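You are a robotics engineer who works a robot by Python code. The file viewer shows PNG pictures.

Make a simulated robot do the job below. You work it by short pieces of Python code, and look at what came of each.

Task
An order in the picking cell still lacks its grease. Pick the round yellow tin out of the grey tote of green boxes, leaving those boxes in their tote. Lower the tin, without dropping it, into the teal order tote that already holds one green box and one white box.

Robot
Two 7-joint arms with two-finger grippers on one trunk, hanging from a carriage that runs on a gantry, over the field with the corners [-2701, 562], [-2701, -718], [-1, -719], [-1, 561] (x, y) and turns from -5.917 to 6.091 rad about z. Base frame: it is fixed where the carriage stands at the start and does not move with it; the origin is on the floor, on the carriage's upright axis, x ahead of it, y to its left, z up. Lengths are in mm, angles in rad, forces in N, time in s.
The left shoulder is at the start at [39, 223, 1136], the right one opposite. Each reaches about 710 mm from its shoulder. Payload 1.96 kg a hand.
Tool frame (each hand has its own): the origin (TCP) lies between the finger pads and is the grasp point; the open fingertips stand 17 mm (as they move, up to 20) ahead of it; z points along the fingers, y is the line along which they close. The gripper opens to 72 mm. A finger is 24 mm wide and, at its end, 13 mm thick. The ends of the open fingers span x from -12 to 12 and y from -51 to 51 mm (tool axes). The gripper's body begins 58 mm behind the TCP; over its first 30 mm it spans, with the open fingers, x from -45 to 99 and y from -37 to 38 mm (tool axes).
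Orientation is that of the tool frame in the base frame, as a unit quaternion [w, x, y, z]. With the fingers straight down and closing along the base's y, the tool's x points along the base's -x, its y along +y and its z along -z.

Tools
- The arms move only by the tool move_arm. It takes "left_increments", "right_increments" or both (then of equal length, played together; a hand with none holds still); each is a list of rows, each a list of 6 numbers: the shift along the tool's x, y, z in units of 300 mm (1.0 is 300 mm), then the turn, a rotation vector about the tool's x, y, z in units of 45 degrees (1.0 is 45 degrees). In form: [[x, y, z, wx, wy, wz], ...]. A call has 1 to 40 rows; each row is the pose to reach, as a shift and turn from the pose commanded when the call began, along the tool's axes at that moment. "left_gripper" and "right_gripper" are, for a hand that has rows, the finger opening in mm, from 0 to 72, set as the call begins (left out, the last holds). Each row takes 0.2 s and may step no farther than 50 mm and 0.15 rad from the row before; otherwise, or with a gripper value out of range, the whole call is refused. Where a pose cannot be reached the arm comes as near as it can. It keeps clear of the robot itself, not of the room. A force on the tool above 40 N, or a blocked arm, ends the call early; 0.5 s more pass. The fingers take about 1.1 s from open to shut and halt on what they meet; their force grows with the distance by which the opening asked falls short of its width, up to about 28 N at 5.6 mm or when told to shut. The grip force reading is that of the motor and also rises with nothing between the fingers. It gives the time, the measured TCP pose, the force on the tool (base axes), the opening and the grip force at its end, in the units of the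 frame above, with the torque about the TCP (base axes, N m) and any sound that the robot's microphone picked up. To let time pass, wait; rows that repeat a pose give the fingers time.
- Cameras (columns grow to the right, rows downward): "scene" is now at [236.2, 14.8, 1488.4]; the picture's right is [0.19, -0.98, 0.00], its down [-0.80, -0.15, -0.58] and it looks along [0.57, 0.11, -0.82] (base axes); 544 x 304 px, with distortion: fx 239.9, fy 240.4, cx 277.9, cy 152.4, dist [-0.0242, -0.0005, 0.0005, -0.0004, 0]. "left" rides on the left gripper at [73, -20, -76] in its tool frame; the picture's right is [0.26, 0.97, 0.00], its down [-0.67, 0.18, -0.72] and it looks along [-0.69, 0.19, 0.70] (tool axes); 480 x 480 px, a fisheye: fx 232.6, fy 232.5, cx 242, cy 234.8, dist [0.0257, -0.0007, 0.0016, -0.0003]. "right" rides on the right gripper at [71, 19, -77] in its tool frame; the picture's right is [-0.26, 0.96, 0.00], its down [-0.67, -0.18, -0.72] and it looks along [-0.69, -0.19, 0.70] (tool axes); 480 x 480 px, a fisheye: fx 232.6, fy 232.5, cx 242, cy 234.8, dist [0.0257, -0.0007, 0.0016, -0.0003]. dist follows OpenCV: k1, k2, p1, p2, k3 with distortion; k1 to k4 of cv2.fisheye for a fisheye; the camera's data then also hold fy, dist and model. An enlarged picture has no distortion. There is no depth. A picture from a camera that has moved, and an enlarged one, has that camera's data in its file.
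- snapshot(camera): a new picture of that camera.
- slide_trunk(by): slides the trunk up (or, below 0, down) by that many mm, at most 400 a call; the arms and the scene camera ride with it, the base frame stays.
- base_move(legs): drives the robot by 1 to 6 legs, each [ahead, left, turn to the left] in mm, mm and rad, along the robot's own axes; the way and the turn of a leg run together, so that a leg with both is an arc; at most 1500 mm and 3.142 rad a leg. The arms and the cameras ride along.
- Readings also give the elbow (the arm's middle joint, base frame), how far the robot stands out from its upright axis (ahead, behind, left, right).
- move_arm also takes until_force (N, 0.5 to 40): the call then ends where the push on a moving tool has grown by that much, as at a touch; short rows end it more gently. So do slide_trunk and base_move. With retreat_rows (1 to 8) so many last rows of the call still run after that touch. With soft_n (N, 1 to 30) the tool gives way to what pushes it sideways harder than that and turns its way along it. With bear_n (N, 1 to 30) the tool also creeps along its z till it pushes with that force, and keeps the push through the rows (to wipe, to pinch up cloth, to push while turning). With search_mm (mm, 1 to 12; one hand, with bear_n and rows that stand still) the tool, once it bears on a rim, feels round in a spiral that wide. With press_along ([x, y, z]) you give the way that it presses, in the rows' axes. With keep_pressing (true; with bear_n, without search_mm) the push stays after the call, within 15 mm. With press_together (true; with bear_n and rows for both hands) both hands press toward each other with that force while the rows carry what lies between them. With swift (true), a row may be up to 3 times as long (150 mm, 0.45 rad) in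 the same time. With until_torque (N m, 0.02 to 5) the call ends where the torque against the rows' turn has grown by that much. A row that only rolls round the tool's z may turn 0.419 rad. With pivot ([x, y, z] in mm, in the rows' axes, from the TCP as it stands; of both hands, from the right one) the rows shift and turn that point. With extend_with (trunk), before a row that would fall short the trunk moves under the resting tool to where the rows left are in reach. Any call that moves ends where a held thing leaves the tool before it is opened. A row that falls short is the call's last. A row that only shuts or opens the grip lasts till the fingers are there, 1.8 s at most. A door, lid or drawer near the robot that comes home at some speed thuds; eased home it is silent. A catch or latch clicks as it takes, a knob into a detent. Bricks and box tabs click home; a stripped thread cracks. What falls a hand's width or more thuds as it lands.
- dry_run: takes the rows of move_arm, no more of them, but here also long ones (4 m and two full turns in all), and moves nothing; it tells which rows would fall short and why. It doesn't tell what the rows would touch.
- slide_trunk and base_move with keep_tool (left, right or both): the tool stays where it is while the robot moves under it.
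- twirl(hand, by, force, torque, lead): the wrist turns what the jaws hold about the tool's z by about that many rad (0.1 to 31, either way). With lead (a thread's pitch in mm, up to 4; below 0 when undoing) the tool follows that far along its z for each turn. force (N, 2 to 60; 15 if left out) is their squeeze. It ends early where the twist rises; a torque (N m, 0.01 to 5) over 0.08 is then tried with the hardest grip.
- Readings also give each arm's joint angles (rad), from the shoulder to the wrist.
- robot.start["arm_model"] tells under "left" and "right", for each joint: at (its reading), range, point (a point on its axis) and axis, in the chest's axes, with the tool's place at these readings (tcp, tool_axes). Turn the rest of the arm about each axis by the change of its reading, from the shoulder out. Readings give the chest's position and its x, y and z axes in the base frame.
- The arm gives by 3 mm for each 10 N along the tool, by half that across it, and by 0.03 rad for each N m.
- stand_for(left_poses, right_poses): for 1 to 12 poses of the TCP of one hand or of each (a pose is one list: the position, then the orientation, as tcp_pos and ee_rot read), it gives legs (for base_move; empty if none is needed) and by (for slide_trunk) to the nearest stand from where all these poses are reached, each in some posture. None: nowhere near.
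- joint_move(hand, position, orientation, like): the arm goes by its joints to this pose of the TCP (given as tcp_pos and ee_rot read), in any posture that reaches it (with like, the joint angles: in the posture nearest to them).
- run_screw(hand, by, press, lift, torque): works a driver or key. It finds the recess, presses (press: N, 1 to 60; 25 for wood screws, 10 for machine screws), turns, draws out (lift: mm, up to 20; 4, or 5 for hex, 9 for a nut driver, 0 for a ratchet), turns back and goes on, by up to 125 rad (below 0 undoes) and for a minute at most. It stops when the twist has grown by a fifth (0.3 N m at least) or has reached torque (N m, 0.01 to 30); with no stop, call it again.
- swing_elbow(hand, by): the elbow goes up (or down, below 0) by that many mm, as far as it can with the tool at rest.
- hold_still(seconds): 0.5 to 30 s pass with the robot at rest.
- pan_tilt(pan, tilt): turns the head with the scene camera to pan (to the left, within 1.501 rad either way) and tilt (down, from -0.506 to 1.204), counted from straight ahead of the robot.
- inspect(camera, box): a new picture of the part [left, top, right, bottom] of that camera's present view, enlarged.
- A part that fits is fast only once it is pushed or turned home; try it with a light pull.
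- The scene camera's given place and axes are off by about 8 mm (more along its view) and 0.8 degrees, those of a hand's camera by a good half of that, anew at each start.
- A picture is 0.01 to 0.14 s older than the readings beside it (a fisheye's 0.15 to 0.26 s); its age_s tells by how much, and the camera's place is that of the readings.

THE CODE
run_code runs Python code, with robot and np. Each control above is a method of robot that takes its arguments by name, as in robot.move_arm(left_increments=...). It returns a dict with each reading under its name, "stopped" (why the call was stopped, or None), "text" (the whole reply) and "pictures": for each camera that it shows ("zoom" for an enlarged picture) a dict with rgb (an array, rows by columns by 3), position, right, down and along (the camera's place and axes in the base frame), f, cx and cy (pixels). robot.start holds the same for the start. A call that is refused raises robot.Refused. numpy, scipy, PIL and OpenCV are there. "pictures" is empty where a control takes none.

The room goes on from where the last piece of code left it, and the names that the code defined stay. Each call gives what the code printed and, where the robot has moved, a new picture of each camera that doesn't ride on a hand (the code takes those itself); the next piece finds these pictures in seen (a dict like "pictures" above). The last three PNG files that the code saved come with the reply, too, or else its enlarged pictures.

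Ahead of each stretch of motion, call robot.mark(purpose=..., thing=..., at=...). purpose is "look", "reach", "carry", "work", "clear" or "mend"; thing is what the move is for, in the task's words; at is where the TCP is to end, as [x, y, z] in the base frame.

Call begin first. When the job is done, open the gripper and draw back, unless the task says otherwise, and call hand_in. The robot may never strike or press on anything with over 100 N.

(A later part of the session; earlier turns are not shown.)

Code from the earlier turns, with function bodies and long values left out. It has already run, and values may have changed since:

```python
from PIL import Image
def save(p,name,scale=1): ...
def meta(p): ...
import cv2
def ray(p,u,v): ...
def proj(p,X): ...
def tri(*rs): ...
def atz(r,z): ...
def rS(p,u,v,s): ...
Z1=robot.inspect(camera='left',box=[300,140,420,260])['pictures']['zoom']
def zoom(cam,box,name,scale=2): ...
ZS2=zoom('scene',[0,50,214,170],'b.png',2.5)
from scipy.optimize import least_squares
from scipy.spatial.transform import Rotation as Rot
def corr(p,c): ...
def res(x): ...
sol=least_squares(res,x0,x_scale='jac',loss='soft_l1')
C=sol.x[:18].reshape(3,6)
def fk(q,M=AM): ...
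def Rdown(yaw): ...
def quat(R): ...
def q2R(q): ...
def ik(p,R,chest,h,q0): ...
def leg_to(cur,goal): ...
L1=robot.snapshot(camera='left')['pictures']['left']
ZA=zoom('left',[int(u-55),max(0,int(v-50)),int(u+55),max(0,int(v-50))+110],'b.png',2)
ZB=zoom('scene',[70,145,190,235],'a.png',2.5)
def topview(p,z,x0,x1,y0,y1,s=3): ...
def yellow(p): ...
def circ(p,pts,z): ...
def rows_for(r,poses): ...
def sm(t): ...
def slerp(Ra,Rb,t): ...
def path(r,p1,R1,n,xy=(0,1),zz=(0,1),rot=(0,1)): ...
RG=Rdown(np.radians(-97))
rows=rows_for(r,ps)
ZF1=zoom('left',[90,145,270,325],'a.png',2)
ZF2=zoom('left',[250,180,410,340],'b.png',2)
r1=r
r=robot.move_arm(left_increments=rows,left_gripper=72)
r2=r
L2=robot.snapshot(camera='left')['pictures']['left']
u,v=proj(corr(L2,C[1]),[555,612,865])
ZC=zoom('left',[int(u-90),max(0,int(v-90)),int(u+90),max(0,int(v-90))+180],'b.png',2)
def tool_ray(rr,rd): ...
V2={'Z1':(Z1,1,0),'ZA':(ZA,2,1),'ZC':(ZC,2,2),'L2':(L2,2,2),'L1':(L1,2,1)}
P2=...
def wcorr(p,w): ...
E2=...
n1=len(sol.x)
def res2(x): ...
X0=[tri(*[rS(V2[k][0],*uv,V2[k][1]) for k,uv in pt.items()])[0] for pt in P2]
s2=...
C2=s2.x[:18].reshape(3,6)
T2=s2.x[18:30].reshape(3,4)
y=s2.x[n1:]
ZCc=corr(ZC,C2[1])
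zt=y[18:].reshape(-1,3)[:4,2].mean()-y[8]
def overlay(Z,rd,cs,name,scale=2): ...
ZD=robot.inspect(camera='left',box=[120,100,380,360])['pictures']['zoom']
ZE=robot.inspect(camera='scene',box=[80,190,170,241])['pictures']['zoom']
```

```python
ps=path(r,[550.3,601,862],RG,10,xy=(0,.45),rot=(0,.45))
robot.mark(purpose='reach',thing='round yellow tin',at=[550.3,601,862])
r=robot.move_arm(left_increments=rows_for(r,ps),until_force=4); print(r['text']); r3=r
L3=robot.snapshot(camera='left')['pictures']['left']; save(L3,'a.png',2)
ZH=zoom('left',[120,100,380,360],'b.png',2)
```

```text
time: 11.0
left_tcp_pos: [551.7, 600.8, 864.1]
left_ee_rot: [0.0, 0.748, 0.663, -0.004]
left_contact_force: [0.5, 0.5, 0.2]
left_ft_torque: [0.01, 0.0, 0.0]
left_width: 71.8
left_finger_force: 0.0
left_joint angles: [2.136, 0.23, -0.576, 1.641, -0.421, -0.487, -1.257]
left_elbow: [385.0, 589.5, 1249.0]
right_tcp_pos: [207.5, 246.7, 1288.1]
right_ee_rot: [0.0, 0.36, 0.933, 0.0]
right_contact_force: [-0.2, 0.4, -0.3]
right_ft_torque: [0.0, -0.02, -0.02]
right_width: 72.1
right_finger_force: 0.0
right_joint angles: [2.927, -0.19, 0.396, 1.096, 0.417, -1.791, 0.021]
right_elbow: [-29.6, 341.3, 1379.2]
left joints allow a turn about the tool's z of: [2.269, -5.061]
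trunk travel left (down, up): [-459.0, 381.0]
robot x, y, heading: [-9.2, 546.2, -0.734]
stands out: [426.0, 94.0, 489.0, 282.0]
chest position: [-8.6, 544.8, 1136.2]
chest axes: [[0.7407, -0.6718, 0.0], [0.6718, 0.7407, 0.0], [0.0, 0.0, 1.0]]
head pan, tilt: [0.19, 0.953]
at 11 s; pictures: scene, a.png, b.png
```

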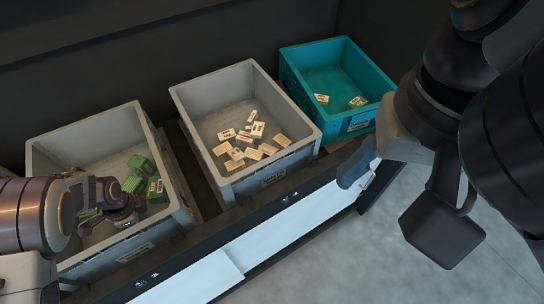

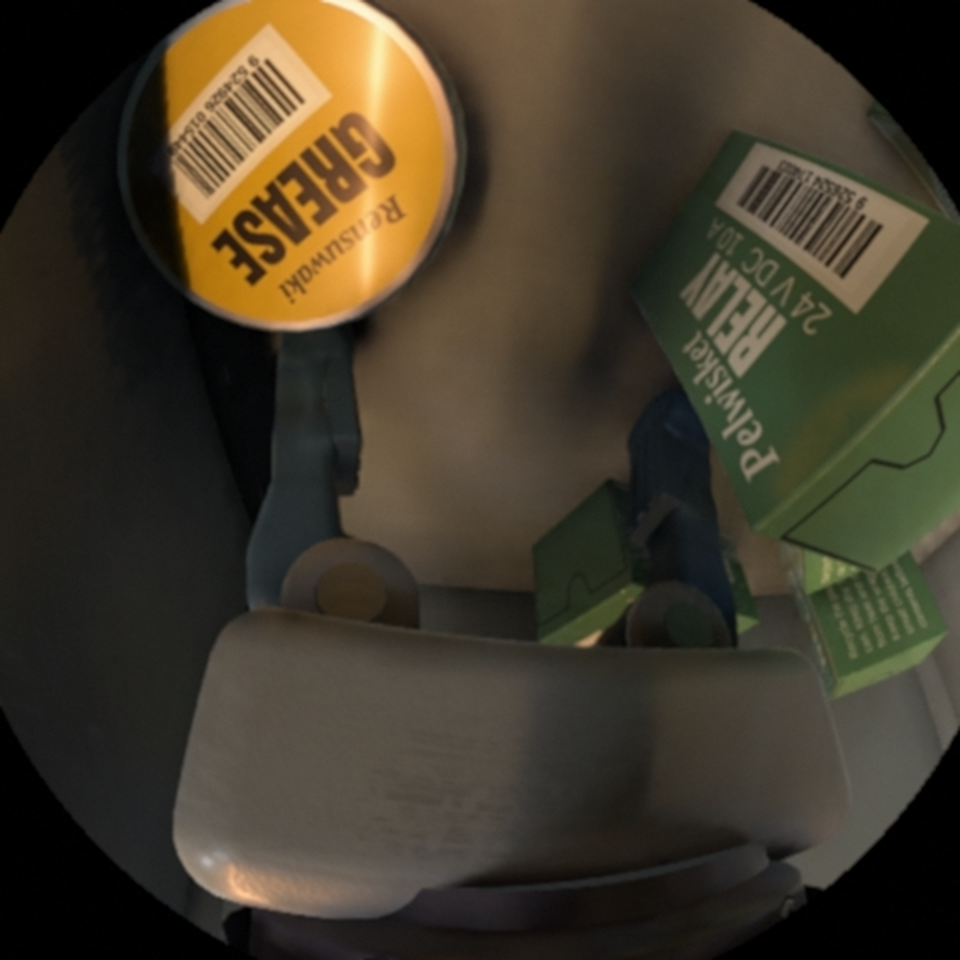

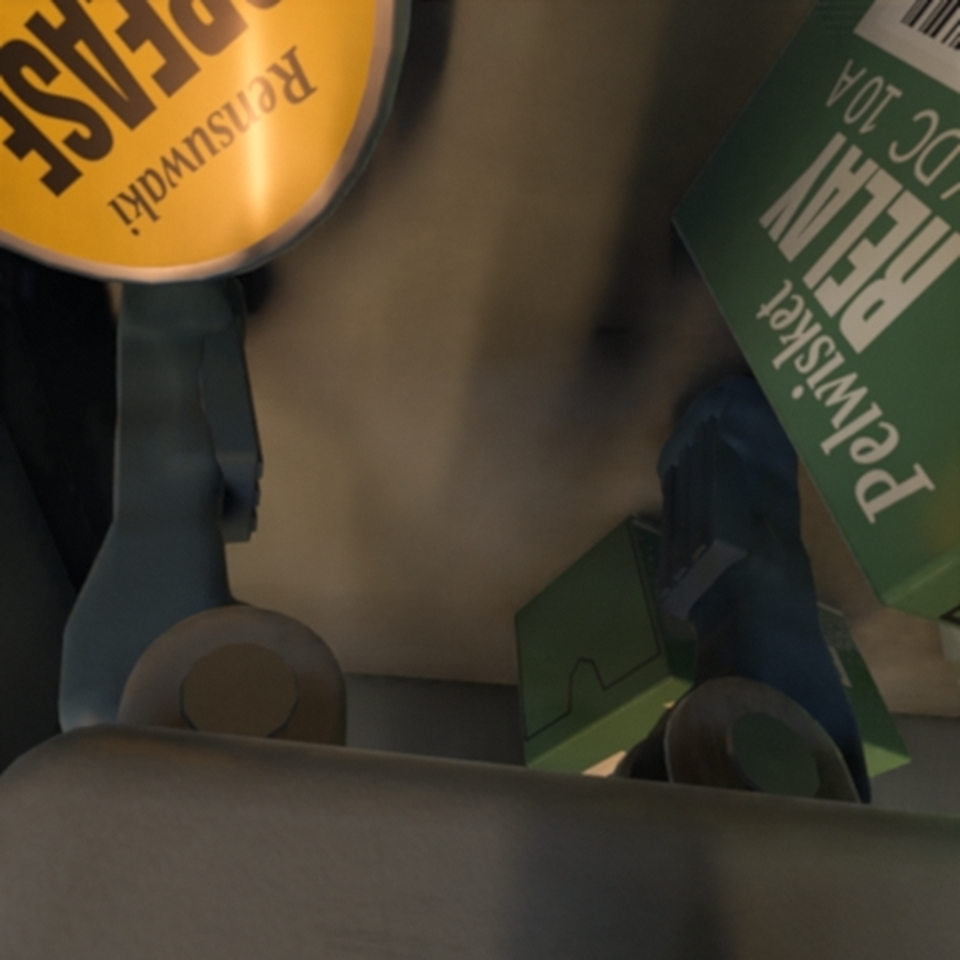

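```python
print(r['stopped'])
L4=robot.snapshot(camera='left')['pictures']['left']
L4c=corr(L4,C2[1]);L3c=corr(L3,C2[1])
outer=np.array([(118,160),(465,140),(290,333),(160,272),(410,275),(425,48),(135,85)])/2
for z in (863,867,871): print(z,circ(L3c,outer,z))
lab=[atz(rS(L3c,*uv,2),867.5) for uv in ((268,26),(331,94),(200,225))]; print(lab,np.linalg.norm(lab[0]-lab[1]),np.linalg.norm(lab[1]-lab[2]))
print('diff',np.abs(L4['rgb'].astype(int)-L3['rgb']).mean())
print('box base',tri(rS(L3c,633,292,2),rS(ZCc,656,378,2)),'top',tri(rS(L3c,756,527,2),rS(ZCc,781,597,2)),'base2',tri(rS(L3c,735,130,2),rS(ZCc,862,14,2)),'lying',tri(rS(L3c,610,480,2),rS(ZCc,629,731,2)))
im,f=topview(L4c,867,430,680,500,780); Image.fromarray((255*(im/255.)**.7).astype('u1')).save('a.png')
im,f=topview(corr(L2,C2[1]),841,430,680,470,780); Image.fromarray((255*(im/255.)**.6).astype('u1')).save('b.png')
ZI=zoom('scene',[0,140,230,290],'c.png',2.5)
L1c=corr(L1,C2[1]);ZAc=corr(ZA,C2[1])
print('near rim inner',[atz(rS(ZAc,*uv,2),1000) for uv in ((0,365),(505,0))],'dark band edge at floor',[atz(rS(ZAc,*uv,2),841) for uv in ((0,470),(690,3))])
print('left rim inner',[atz(rS(L1c,*uv,2),1000) for uv in ((884,250),(872,420))])
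```

```text
None
863 (array([501.7, 651.5,  32.1]), np.float64(0.5))
867 (array([503.4, 652.4,  30.5]), np.float64(0.47))
871 (array([505.1, 653.1,  28.9]), np.float64(0.43))
[array([503.2, 676.1, 867.5]), array([513.4, 664.9, 867.5]), array([489.4, 643.8, 867.5])] 15.148597294799304 31.95637651549376
diff 0.9734982638888889
box base (array([578. , 627.4, 837.7]), [0.5, 0.5]) top (array([577.6, 628.2, 909.3]), [0.5, 0.5]) base2 (array([592.5, 672.2, 831.6]), [0.3, 0.3]) lying (array([593.2, 563.2, 839.5]), [1.0, 1.0])
near rim inner [array([ 463.6,  521.9, 1000. ]), array([ 463.5,  609.7, 1000. ])] dark band edge at floor [array([488.7, 509.8, 841. ]), array([489.5, 700.1, 841. ])]
left rim inner [array([ 635.7,  752.4, 1000. ]), array([ 813.7,  753.9, 1000. ])]
at 11 s; pictures: a.png, b.png, c.png
```

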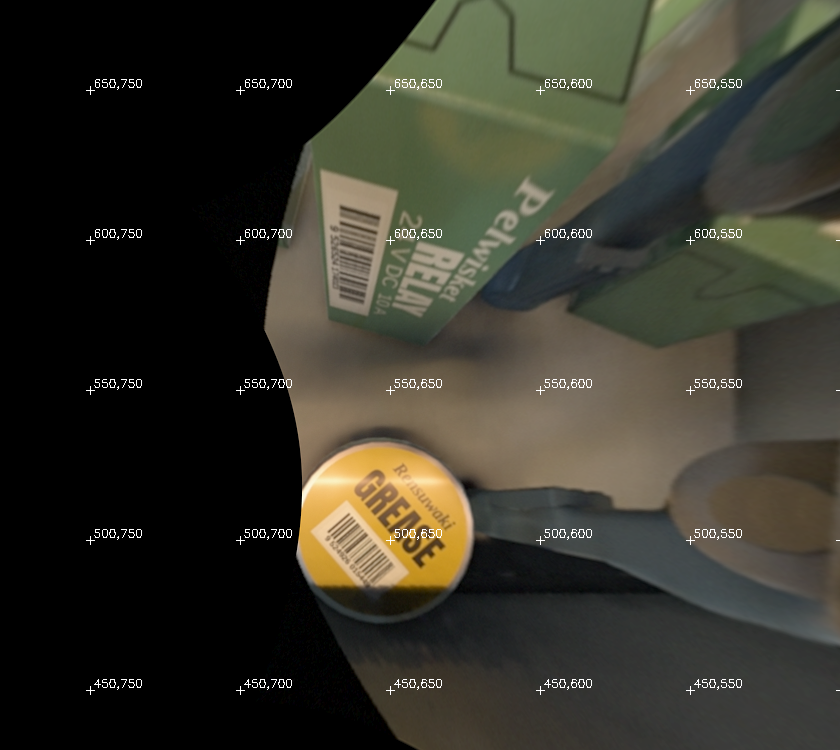

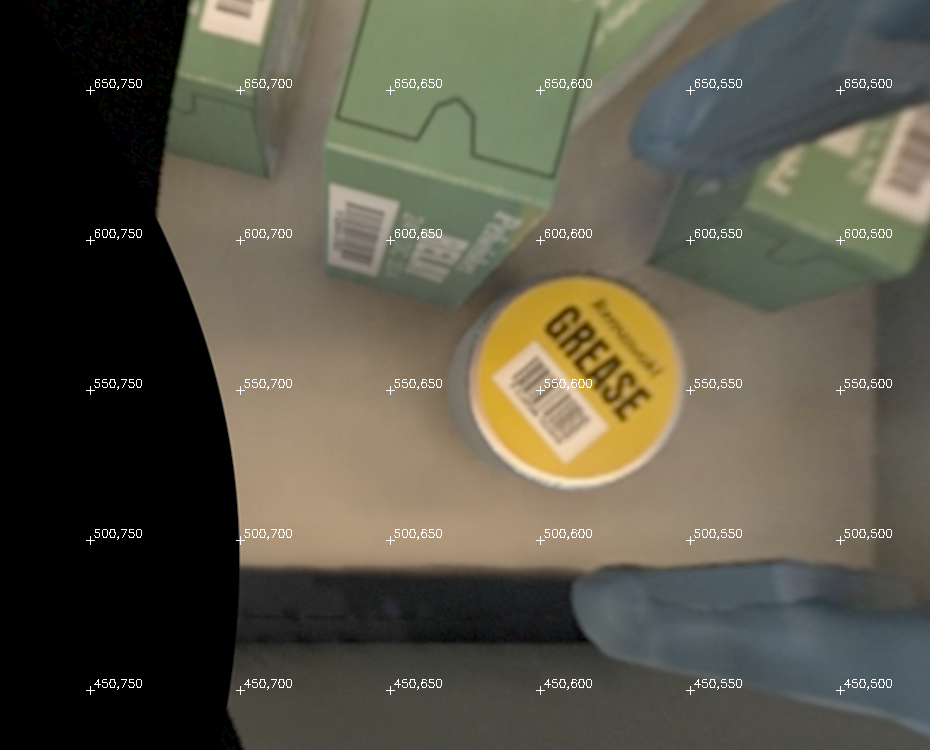

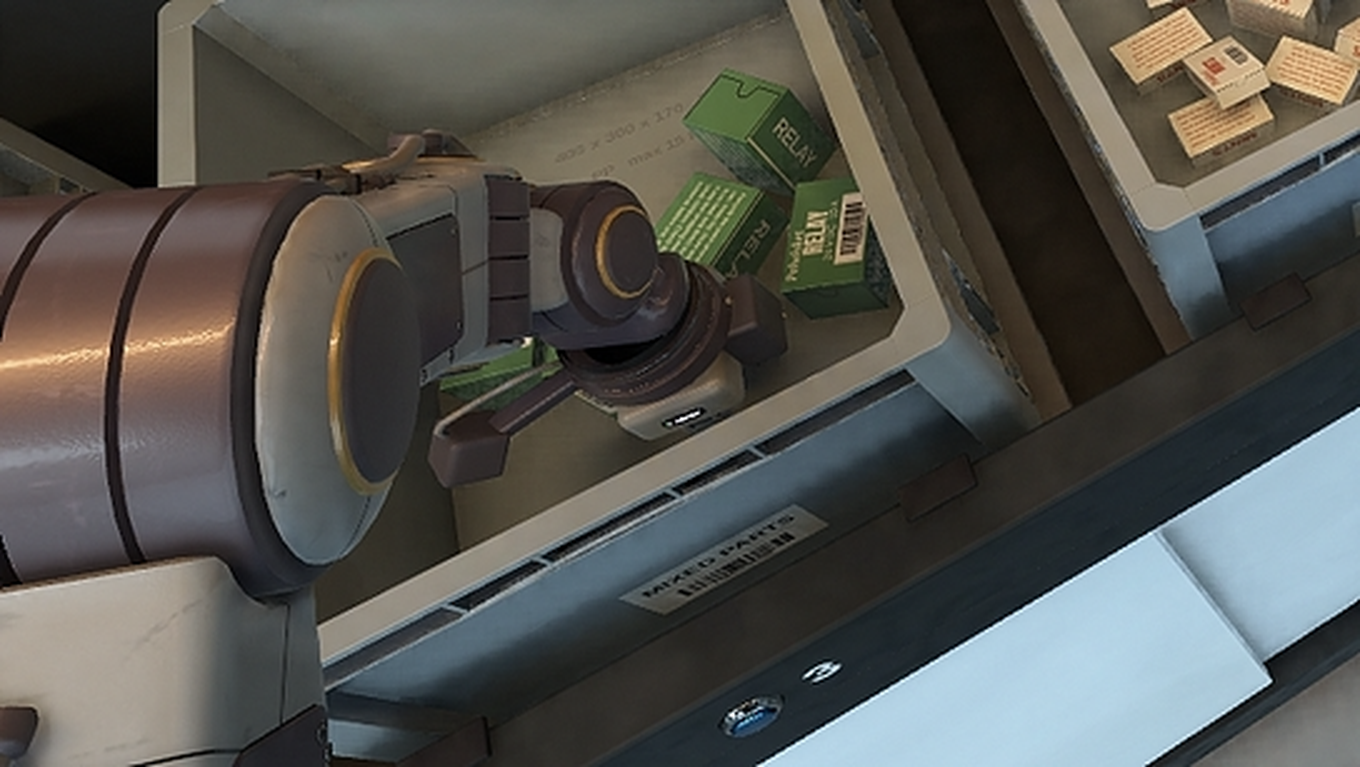

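```python
ZJ=robot.inspect(camera='scene',box=[55,172,145,228])['pictures']['zoom']
def wire(Z,rd,c,name,curves,scale=2.5,g=.6):
    im=np.array(Image.fromarray(Z['rgb']).resize((int(Z['rgb'].shape[1]*scale),int(Z['rgb'].shape[0]*scale)),Image.LANCZOS))
    im=(255*(im/255.)**g).astype('u1'); R=q2R(rd['left_ee_rot']);p=np.array(rd['left_tcp_pos'])
    for cv_,col in curves:
        Q=np.array([(proj(corr(Z,c),p+R@np.array(X))+.5)*scale for X in cv_]).round().astype(np.int32); cv2.polylines(im,[Q],True,col,1)
    Image.fromarray(im).save(name)
ring=lambda rad,z:[(rad*np.cos(a),rad*np.sin(a),z) for a in np.linspace(0,2*np.pi,40)]
rect=lambda x0,x1,y0,y1,z:[(x0,y0,z),(x1,y0,z),(x1,y1,z),(x0,y1,z)]
cur=[(ring(42,-90),(0,255,0)),(ring(42,-118),(255,255,0)),(rect(-20,20,-37,38,-58),(255,0,0)),(rect(-12,12,38,51,17),(0,255,255)),(rect(-12,12,-38,-51,17),(0,255,255))]
wire(ZJ,r3,C2[0],'a.png',cur); wire(ZS2,robot.start,C2[0],'b.png',cur); wire(ZE,r2,C2[0],'c.png',cur)
```

```text
at 11 s; pictures: a.png, b.png, c.png
```

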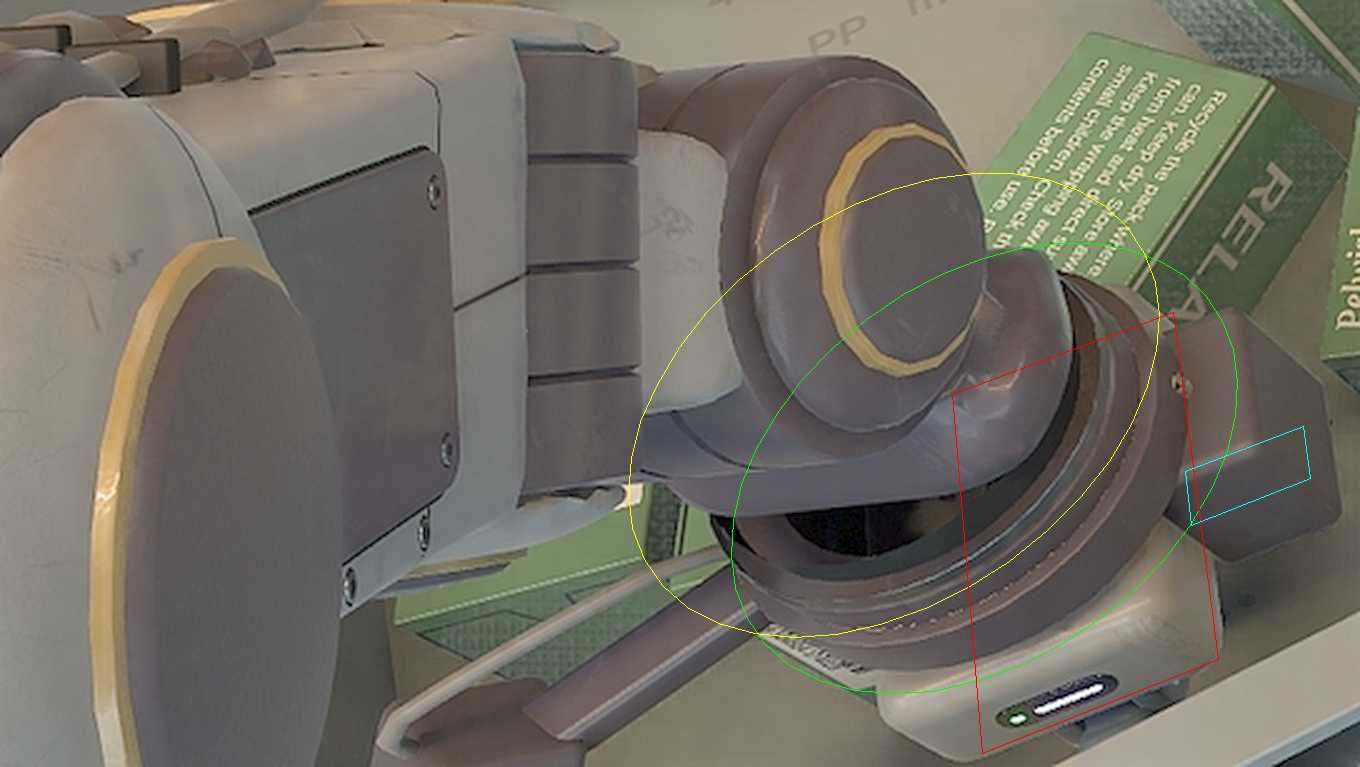

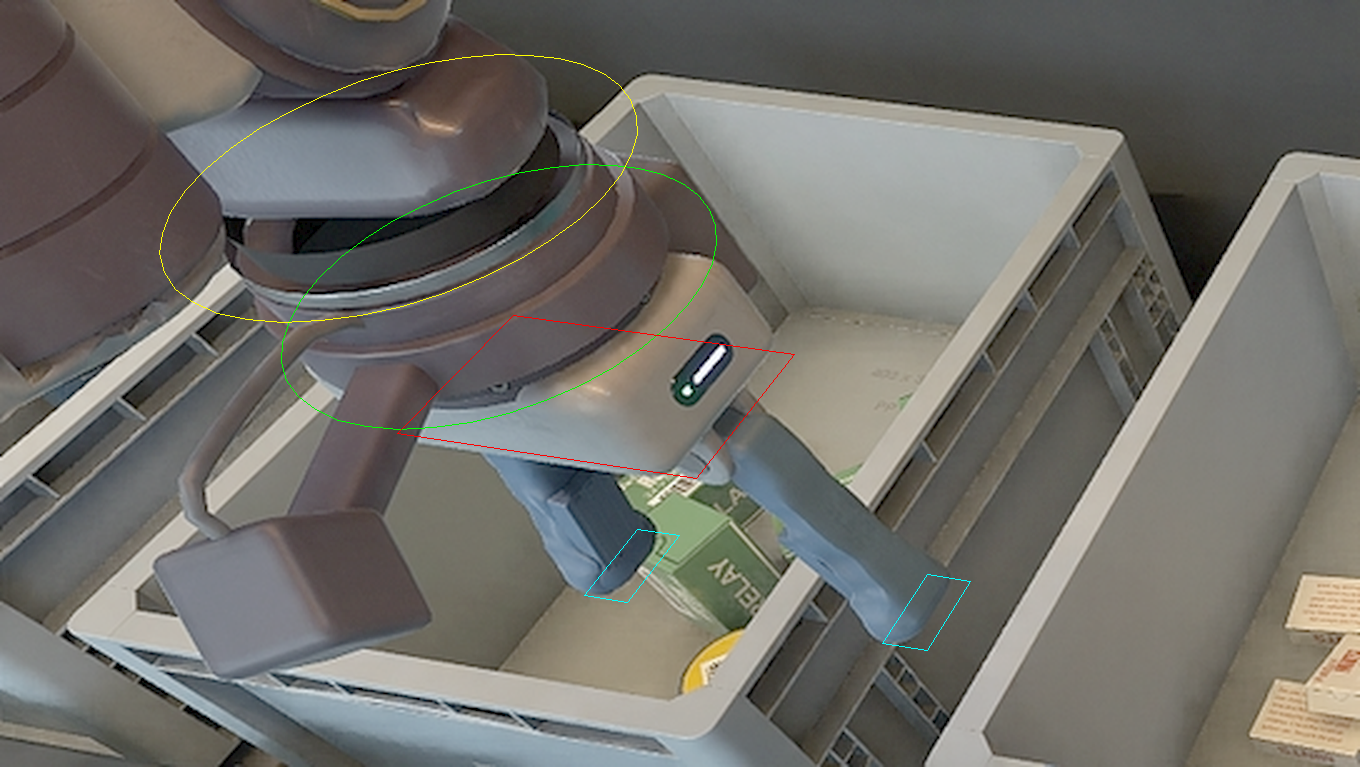

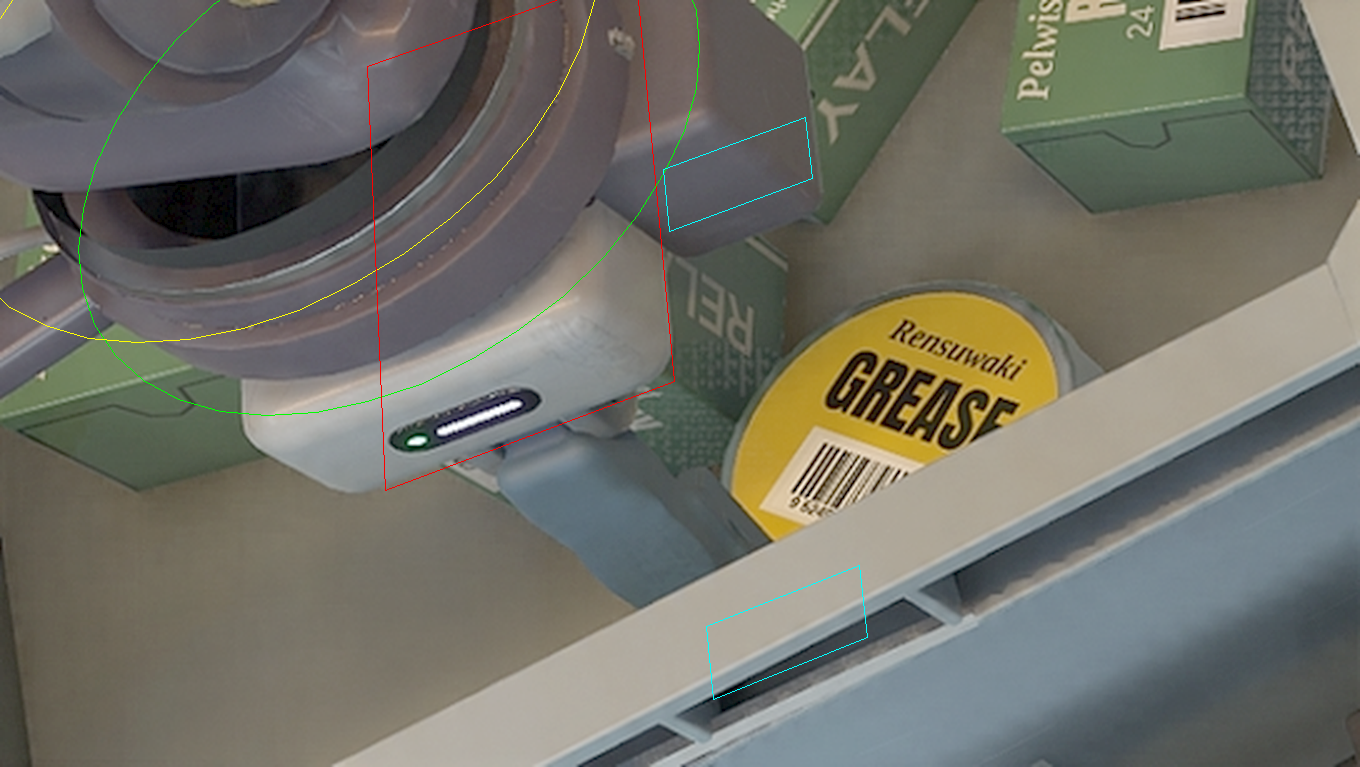

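```python
def boxpts(lo,hi,n=5):
    g=np.meshgrid(*[np.linspace(a,b,n) for a,b in zip(lo,hi)],indexing='ij'); return np.stack(g,-1).reshape(-1,3)
Rc_=np.array([[0.26,0.97,0],[-0.67,0.18,-0.72],[-0.69,0.19,0.70]])
def hand_model(w=72):
    fg=[]
    for z in np.linspace(-55,17,10):
        t=(z+52)/69; yo=38+(13-(72-w)*.65)*t; yi=yo-14
        for s in(1,-1): fg+=[(x,s*yy,z) for x in(-12,0,12) for yy in(yi,yo)]
    return {'fing':np.array(fg),'body':boxpts((-22,-38,-82),(22,38,-58),7),'bump':boxpts((-45,-15,-88),(-22,15,-58)),
     'flange':np.array(sum([ring(39,z) for z in(-80,-95,-115,-135)],[])),'wrist':np.array(sum([ring(52,z) for z in(-145,-160,-175,-200)],[])),
     'cam':np.vstack([boxpts((-14,-14,-21),(14,14,2))@Rc_+[73,-20,-76],boxpts((35,-28,-112),(85,0,-85))])}
def sdbox(Pw,c,a,h):
    d=Pw-c; e=np.abs(np.c_[d[:,0]*np.cos(a)+d[:,1]*np.sin(a),-d[:,0]*np.sin(a)+d[:,1]*np.cos(a),d[:,2]])-h
    return np.linalg.norm(np.maximum(e,0),axis=1)+np.minimum(e.max(1),0)
OB={'near':([455,621,900],0,[10,150,100]),'left':([649,762,900],0,[200,10,100]),'right':([649,480,900],0,[200,10,100]),
    'upright':([603,644,875],np.radians(-16),[21,23,36]),'lyingL':([656,706,860],np.radians(-16),[35,23,20]),'lyingR':([615,531,860],np.radians(-23),[35,23,20])}
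HM=hand_model()
def clear(p,R,OB=OB,HM=HM):
    out=[]
    for k,Pt in HM.items():
        Pw=Pt@R.T+p
        for o,(c,a,h) in OB.items(): out.append((round(float(sdbox(Pw,np.array(c),a,np.array(h)).min()),1),k,o))
    return sorted(out)
def Rg(xdir,lean,roll=0):  # lean>0: top of the hand goes toward tool +x
    return Rdown(np.radians(xdir-180))@Rot.from_euler('x',np.radians(roll)).as_matrix()@Rot.from_euler('y',np.radians(-lean)).as_matrix()
tin=np.array([503.4,652.4])
print('now',clear(np.array(r['left_tcp_pos']),q2R(r['left_ee_rot']))[:4])
resu=[]
for xd in list(range(-40,45,5))+list(range(145,220,10)):
    for ln in (range(5,30,3) if xd<90 else range(-40,-20,5)):
        R=Rg(xd,ln); e=np.array([np.cos(np.radians(xd)),np.sin(np.radians(xd))])*np.sign(ln)
        p=np.r_[tin+e*(1+8*np.tan(np.radians(abs(ln)))),863]; resu.append((clear(p,R)[:4],xd,ln))
for x in sorted(resu,reverse=True)[:14]: print(x)
print(Rg(20,15)[:,2])
```

```text
now [(11.7, 'body', 'upright'), (12.9, 'fing', 'upright'), (18.0, 'fing', 'lyingR'), (32.8, 'flange', 'upright')]
([(12.6, 'fing', 'near'), (12.7, 'bump', 'near'), (12.7, 'cam', 'upright'), (22.6, 'body', 'upright')], 15, 17)
([(11.9, 'cam', 'upright'), (12.5, 'fing', 'near'), (16.6, 'bump', 'near'), (18.8, 'body', 'upright')], 15, 20)
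([(8.8, 'bump', 'near'), (12.8, 'cam', 'upright'), (12.9, 'fing', 'near'), (22.1, 'flange', 'near')], 15, 14)
([(8.7, 'fing', 'near'), (12.0, 'bump', 'near'), (18.8, 'cam', 'upright'), (20.9, 'body', 'upright')], 20, 17)
([(8.7, 'cam', 'upright'), (12.4, 'fing', 'near'), (13.3, 'cam', 'lyingL'), (15.1, 'body', 'upright')], 15, 23)
([(8.6, 'fing', 'near'), (15.9, 'bump', 'near'), (16.0, 'cam', 'upright'), (17.8, 'body', 'upright')], 20, 20)
([(8.5, 'fing', 'near'), (14.1, 'cam', 'upright'), (14.5, 'body', 'upright'), (15.7, 'cam', 'lyingL')], 20, 23)
([(8.4, 'fing', 'near'), (9.8, 'cam', 'lyingL'), (11.2, 'body', 'upright'), (12.5, 'flange', 'upright')], 20, 26)
([(8.2, 'bump', 'near'), (9.0, 'fing', 'near'), (19.4, 'cam', 'upright'), (21.3, 'body', 'near')], 20, 14)
([(7.4, 'cam', 'upright'), (7.6, 'cam', 'lyingL'), (11.0, 'flange', 'upright'), (11.3, 'body', 'upright')], 15, 26)
([(6.9, 'cam', 'upright'), (9.6, 'bump', 'near'), (17.0, 'fing', 'near'), (22.6, 'flange', 'near')], 10, 14)
([(5.8, 'cam', 'upright'), (13.5, 'bump', 'near'), (16.7, 'fing', 'near'), (23.7, 'flange', 'upright')], 10, 17)
([(5.7, 'bump', 'near'), (7.5, 'cam', 'upright'), (17.3, 'fing', 'near'), (17.7, 'flange', 'near')], 10, 11)
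([(5.4, 'cam', 'upright'), (16.6, 'fing', 'near'), (17.5, 'bump', 'near'), (19.0, 'flange', 'upright')], 10, 20)
[-0.243 -0.089 -0.966]
at 11 s; pictures: none, as the robot has not moved
```

```python
RG2=Rg(16,16); e=np.array([np.cos(np.radians(16)),np.sin(np.radians(16))])
G2=np.r_[tin+2*e,863]; PRE=G2-RG2[:,2]*50; print(G2,PRE)
p0=np.array(r['left_tcp_pos']);Ra=q2R(r['left_ee_rot'])
def bez(Ps,t):
    Ps=[np.array(p,float) for p in Ps]
    while len(Ps)>1: Ps=[a+(b-a)*t for a,b in zip(Ps[:-1],Ps[1:])]
    return Ps[0]
n=16
ps=[(bez([p0,p0+[0,0,75],PRE-RG2[:,2]*35,PRE],sm(i/n)),slerp(Ra,RG2,sm((i/n-.18)/.82))) for i in range(1,n+1)]
OB2=dict(OB);OB2['tin']=([503.4,652.4,853],0,[30,30,14])
q=np.array(r['left_joint angles']);ch=np.array(r['chest position'])
for p,R in ps+[(G2,RG2)]:
    q,er,pts=ik(p,R,ch,-0.7366,q)
    fa=np.linspace(pts[3],pts[5],30); dr=sdbox(fa,np.array([457,621,900]),0,np.array([9,150,100])).min()
    print(p.round(),clear(p,R,OB2)[:3],'forearm axis to rim',round(dr))
print(q,clear(G2,RG2)[:4])
rows=rows_for(r,ps); print(robot.dry_run(left_increments=rows)['text'])
cb=lambda z:[np.array(c)@Rc_+[73,-20,-76] for c in((-14,-14,z),(14,-14,z),(14,14,z),(-14,14,z))]
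cur=[(cb(2),(0,255,0)),(cb(-21),(255,255,0)),(rect(-45,-22,-15,15,-58),(255,0,0)),(rect(-45,-22,-15,15,-88),(255,0,255))]
wire(ZS2,robot.start,C2[0],'a.png',cur); wire(ZI,r3,C2[0],'b.png',cur)
```

```text
[505.323 652.951 863.   ] [518.571 656.75  911.063]
[552. 601. 867.] [(3.6, 'fing', 'tin'), (12.8, 'fing', 'upright'), (14.0, 'body', 'upright')] forearm axis to rim 93
[552. 601. 873.] [(3.3, 'fing', 'tin'), (12.6, 'fing', 'upright'), (18.4, 'fing', 'lyingR')] forearm axis to rim 97
[551. 602. 883.] [(2.2, 'fing', 'tin'), (11.7, 'fing', 'upright'), (19.6, 'fing', 'lyingR')] forearm axis to rim 102
[550. 605. 894.] [(10.5, 'fing', 'tin'), (10.9, 'fing', 'upright'), (20.6, 'fing', 'lyingR')] forearm axis to rim 109
[548. 609. 905.] [(10.2, 'fing', 'upright'), (21.8, 'fing', 'tin'), (22.4, 'fing', 'lyingR')] forearm axis to rim 116
[546. 615. 915.] [(9.6, 'fing', 'upright'), (27.9, 'fing', 'near'), (28.4, 'fing', 'lyingR')] forearm axis to rim 123
[542. 622. 923.] [(7.8, 'fing', 'upright'), (24.8, 'cam', 'left'), (24.8, 'fing', 'near')] forearm axis to rim 129
[539. 630. 928.] [(6.9, 'fing', 'upright'), (16.4, 'cam', 'left'), (22.0, 'fing', 'near')] forearm axis to rim 133
[535. 638. 931.] [(8.3, 'fing', 'upright'), (10.0, 'cam', 'left'), (19.9, 'fing', 'near')] forearm axis to rim 135
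[531. 645. 930.] [(6.5, 'cam', 'left'), (12.5, 'fing', 'upright'), (18.6, 'fing', 'near')] forearm axis to rim 135
[527. 650. 928.] [(6.4, 'cam', 'left'), (15.8, 'fing', 'upright'), (18.5, 'fing', 'near')] forearm axis to rim 133
[524. 654. 924.] [(9.3, 'cam', 'left'), (19.2, 'fing', 'near'), (21.7, 'fing', 'upright')] forearm axis to rim 131
[521. 656. 919.] [(14.3, 'cam', 'left'), (20.6, 'fing', 'near'), (23.9, 'bump', 'near')] forearm axis to rim 129
[520. 657. 915.] [(19.8, 'cam', 'left'), (22.2, 'fing', 'near'), (23.3, 'bump', 'near')] forearm axis to rim 127
[519. 657. 912.] [(23.2, 'bump', 'near'), (23.4, 'fing', 'near'), (24.2, 'cam', 'left')] forearm axis to rim 125
[519. 657. 911.] [(23.2, 'bump', 'near'), (23.9, 'fing', 'near'), (24.5, 'fing', 'tin')] forearm axis to rim 125
[505. 653. 863.] [(-1.0, 'fing', 'tin'), (10.0, 'bump', 'near'), (10.7, 'fing', 'near')] forearm axis to rim 86
[ 2.053  0.315 -0.806  1.623 -0.834 -0.632 -2.41 ] [(10.0, 'bump', 'near'), (10.7, 'fing', 'near'), (13.4, 'cam', 'upright'), (24.0, 'flange', 'near')]
every row is in reach
at 11 s; pictures: scene, a.png, b.png
```

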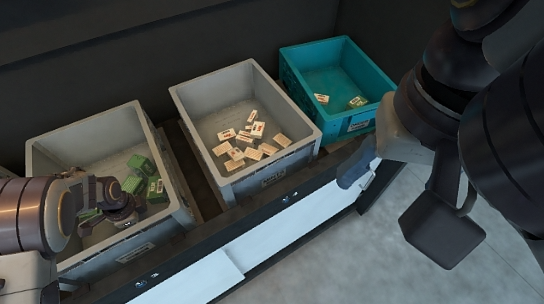

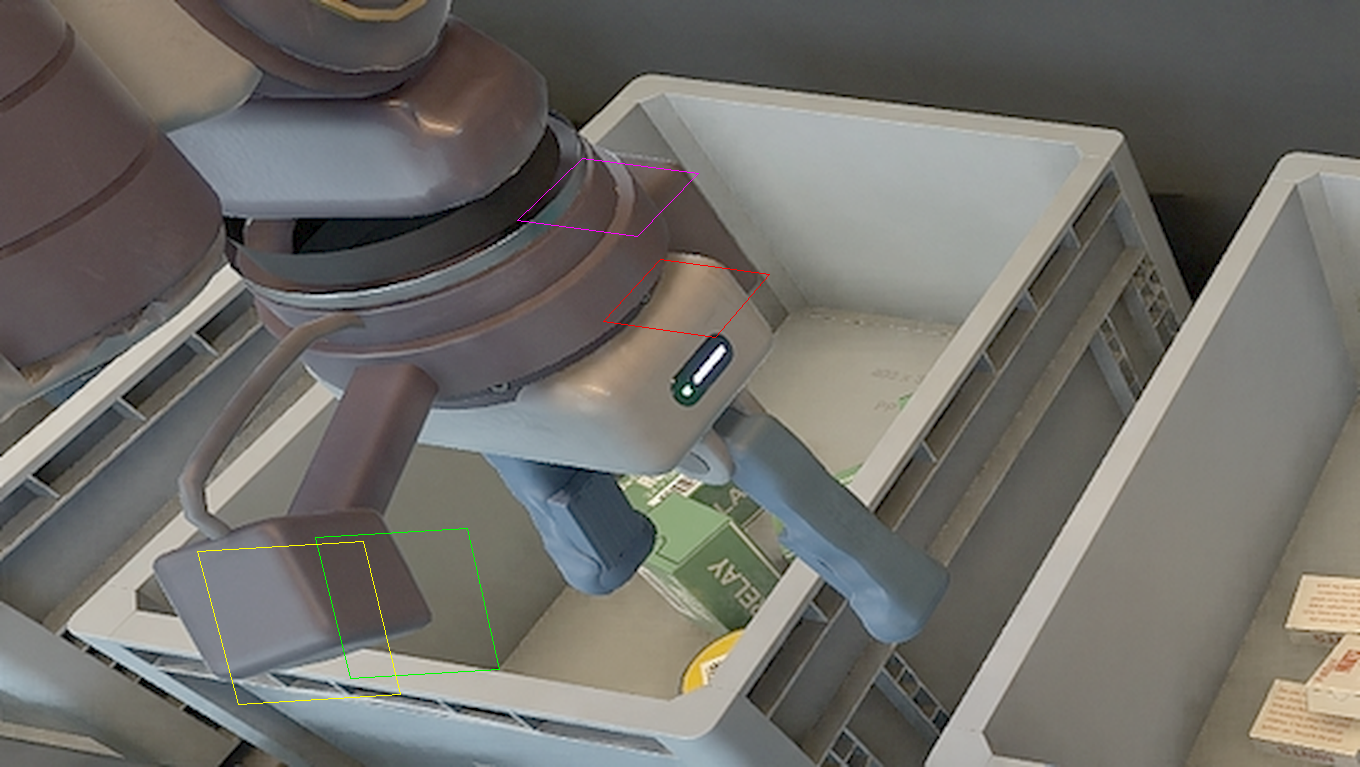

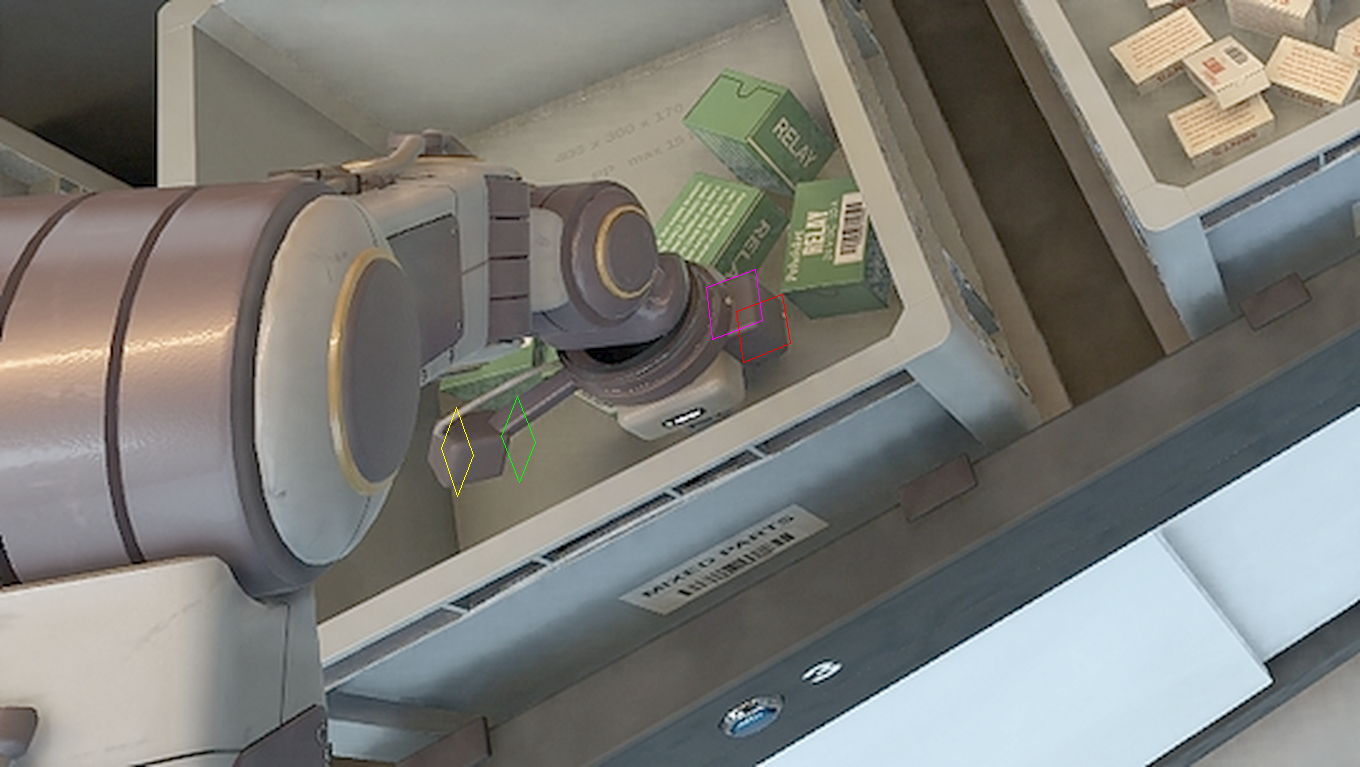

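```python
HM['cam']=np.vstack([boxpts((-13,-13,-28),(13,13,-4))@Rc_+[73,-20,-76],boxpts((35,-28,-115),(88,0,-88))])
n=16
ps=[(bez([p0,p0+[0,0,65],[533,598,950],PRE-RG2[:,2]*30,PRE],sm(i/n)),slerp(Ra,RG2,sm((i/n-.15)/.72))) for i in range(1,n+1)]
cl=[clear(p,R,OB,HM)[0] for p,R in ps]; print(cl,[clear(p,R,{'tin':OB2['tin']},HM)[0][0] for p,R in ps])
assert min(c[0] for c in cl)>10
robot.mark(purpose='mend',thing='round yellow tin',at=[float(v) for v in G2])
r=robot.move_arm(left_increments=rows_for(r,ps)); print(r['text']); r5=r
L5=robot.snapshot(camera='left')['pictures']['left']; save(L5,'a.png',2)
ZK=zoom('left',[120,80,380,340],'b.png',2)
for z in (864,867,870): print(z,circ(corr(ZK,C2[1]),yellow(ZK),z))
```

```text
[(12.9, 'fing', 'upright'), (12.9, 'fing', 'upright'), (13.5, 'fing', 'upright'), (15.2, 'fing', 'lyingR'), (17.2, 'fing', 'lyingR'), (22.8, 'fing', 'upright'), (23.8, 'fing', 'near'), (22.3, 'fing', 'near'), (21.9, 'fing', 'near'), (21.2, 'cam', 'left'), (21.2, 'cam', 'left'), (22.6, 'cam', 'left'), (24.2, 'cam', 'left'), (24.4, 'cam', 'left'), (23.6, 'bump', 'near'), (23.2, 'bump', 'near')] [3.7, 3.7, 3.8, 14.9, 27.2, 38.0, 46.0, 50.6, 51.8, 49.9, 45.6, 40.5, 34.5, 29.3, 25.8, 24.5]
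Traceback (most recent call last):
  File "code18", line 8, in <module>
    r=robot.move_arm(left_increments=rows_for(r,ps)); print(r['text']); r5=r
Refused: row 8 steps farther than a row can; nothing moved
at 11 s; pictures: scene
```

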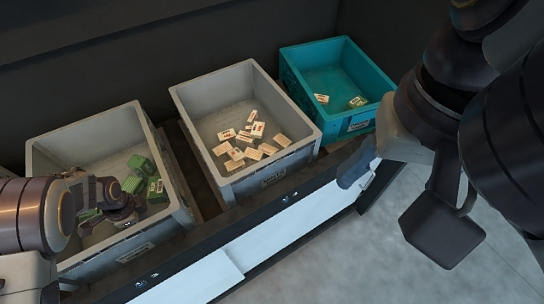

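```python
n=18
ps=[(bez([p0,p0+[0,0,65],[533,598,950],PRE-RG2[:,2]*30,PRE],sm(i/n)),slerp(Ra,RG2,sm((i/n-.15)/.72))) for i in range(1,n+1)]
robot.mark(purpose='mend',thing='round yellow tin',at=[float(v) for v in G2])
r=robot.move_arm(left_increments=rows_for(r,ps)); print(r['text']); r5=r
L5=robot.snapshot(camera='left')['pictures']['left']; save(L5,'a.png',2)
ZK=zoom('left',[120,80,380,340],'b.png',2)
for z in (864,867,870): print(z,circ(corr(ZK,C2[1]),yellow(ZK),z))
```

```text
time: 14.9
left_tcp_pos: [515.0, 657.3, 910.7]
left_ee_rot: [0.02, 0.981, 0.137, -0.135]
left_contact_force: [0.8, 0.3, 0.1]
left_ft_torque: [0.01, 0.0, 0.02]
left_width: 71.8
left_finger_force: 0.1
left_joint angles: [2.176, 0.3, -0.88, 1.62, -0.88, -0.747, -2.388]
left_elbow: [390.0, 614.7, 1260.7]
right_tcp_pos: [207.5, 246.7, 1288.1]
right_ee_rot: [0.0, 0.36, 0.933, 0.0]
right_contact_force: [0.3, 0.3, -0.2]
right_ft_torque: [0.01, -0.01, -0.02]
right_width: 72.1
right_finger_force: 0.2
right_joint angles: [2.927, -0.19, 0.396, 1.096, 0.417, -1.791, 0.021]
right_elbow: [-29.6, 341.3, 1379.2]
left joints allow a turn about the tool's z of: [0.873, -6.283]
trunk travel left (down, up): [-459.0, 381.0]
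robot x, y, heading: [-9.2, 546.2, -0.734]
stands out: [406.0, 94.0, 552.0, 282.0]
chest position: [-8.6, 544.8, 1136.2]
chest axes: [[0.7407, -0.6718, 0.0], [0.6718, 0.7407, 0.0], [0.0, 0.0, 1.0]]
head pan, tilt: [0.19, 0.953]
864 (array([498.7, 648.4,  29.4]), np.float64(1.27))
867 (array([501.3, 649.9,  28.5]), np.float64(1.24))
870 (array([503.8, 651.4,  27.7]), np.float64(1.2))
at 15 s; pictures: scene, a.png, b.png
```

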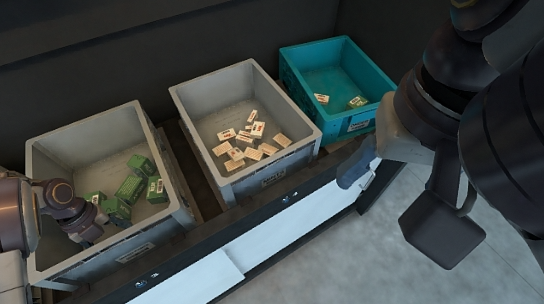

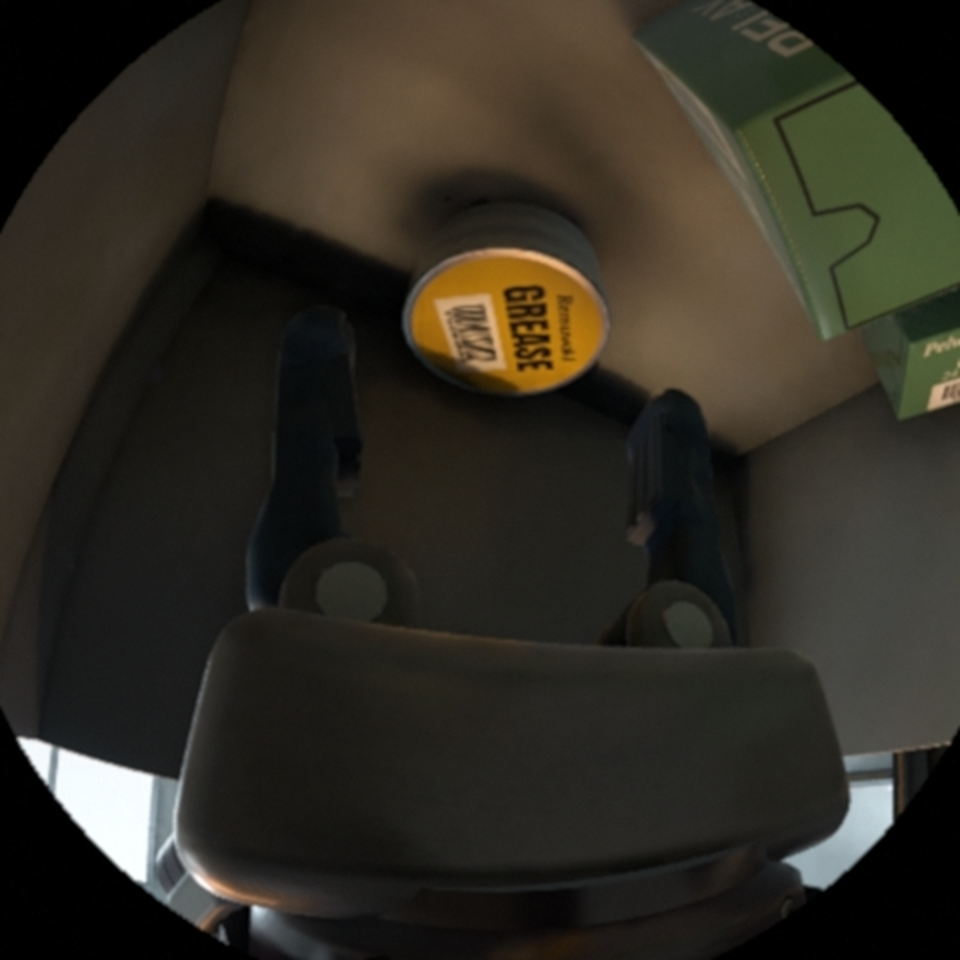

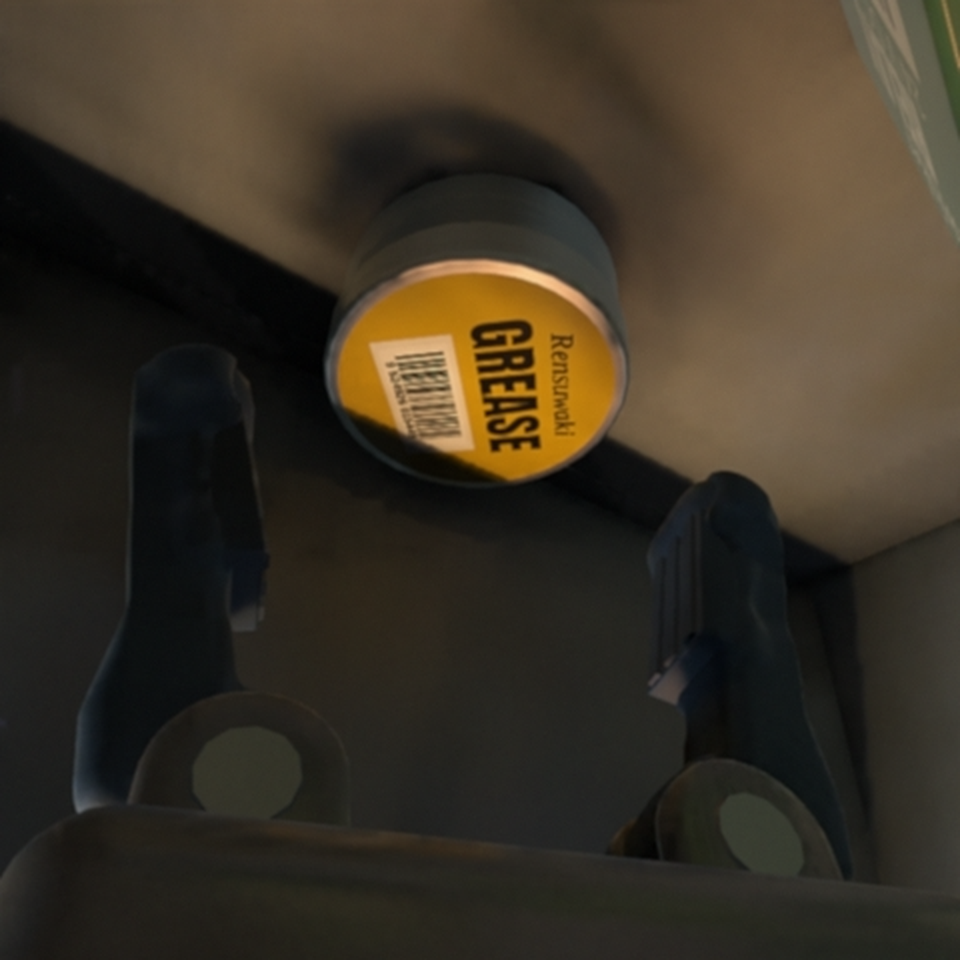

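```python
ZKc=corr(ZK,C2[1])
for a,b in (((370,343),(268,26)),((451,335),(331,94)),((474,450),(200,225))): print(tri(rS(ZKc,*a,2),rS(L3c,*b,2)))
out=np.array([(325,370),(470,259),(629,370),(480,488),(370,290),(580,291),(590,450),(365,450)])/2
for z in (865,867,869): print(z,circ(ZKc,out,z))
for z in (836,839,842): print(z,'bottom',atz(rS(ZKc,480,173,2),z),'wall',atz(rS(ZKc,0,237,2),z),atz(rS(ZKc,640,535,2),z))
print('rim',atz(rS(corr(L5,C2[1]),100,757,2),1000),atz(rS(corr(L5,C2[1]),880,752,2),1000))
```

```text
(array([505. , 675.5, 871.2]), [0.2, 0.2])
(array([515.2, 664.5, 872.1]), [0.7, 0.7])
(array([494. , 645.5, 874.3]), [0.5, 0.5])
865 (array([499.6, 648.9,  31.8]), np.float64(0.15))
867 (array([501.3, 649.9,  31.2]), np.float64(0.14))
869 (array([502.9, 650.9,  30.6]), np.float64(0.12))
836 bottom [524.8 665.4 836. ] wall [455.6 748.4 836. ] [452.7 549.7 836. ]
839 bottom [526.2 666.2 839. ] wall [458.6 747.3 839. ] [455.8 553.1 839. ]
842 bottom [527.7 667.  842. ] wall [461.6 746.3 842. ] [458.8 556.5 842. ]
rim [ 458.4  729.4 1000. ] [ 531.3  480.6 1000. ]
at 15 s; pictures: none, as the robot has not moved
```

```python
G2=np.array([505,652,865.])
ps=path(r,G2,RG2,8)
robot.mark(purpose='reach',thing='round yellow tin',at=[float(v) for v in G2])
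r=robot.move_arm(left_increments=rows_for(r,ps),until_force=4); print(r['stopped']); print(r['text'][:330]); r6=r
L6=robot.snapshot(camera='left')['pictures']['left']; save(L6,'a.png',2)
ZM=zoom('left',[120,100,380,360],'b.png',2)
for z in (867,870,873): print(z,circ(corr(ZM,C2[1]),yellow(ZM),z))
```

```text
None
time: 17.4
left_tcp_pos: [506.8, 652.0, 864.5]
left_ee_rot: [0.018, 0.98, 0.138, -0.139]
left_contact_force: [-0.3, 0.5, 0.9]
left_ft_torque: [-0.02, 0.0, -0.02]
left_width: 71.8
left_finger_force: 0.0
left_joint angles: [2.049, 0.314, -0.808, 1.609, -0.843, -0.642, -2.396]
left_elbow: [404.5, 606.9, 1230.5]
right_tcp_pos: [207.
867 (array([502.9, 643.4,  19.8]), np.float64(0.98))
870 (array([507.2, 646.4,  18.7]), np.float64(0.91))
873 (array([511.4, 649.3,  17.6]), np.float64(0.86))
at 17 s; pictures: scene, a.png, b.png
```

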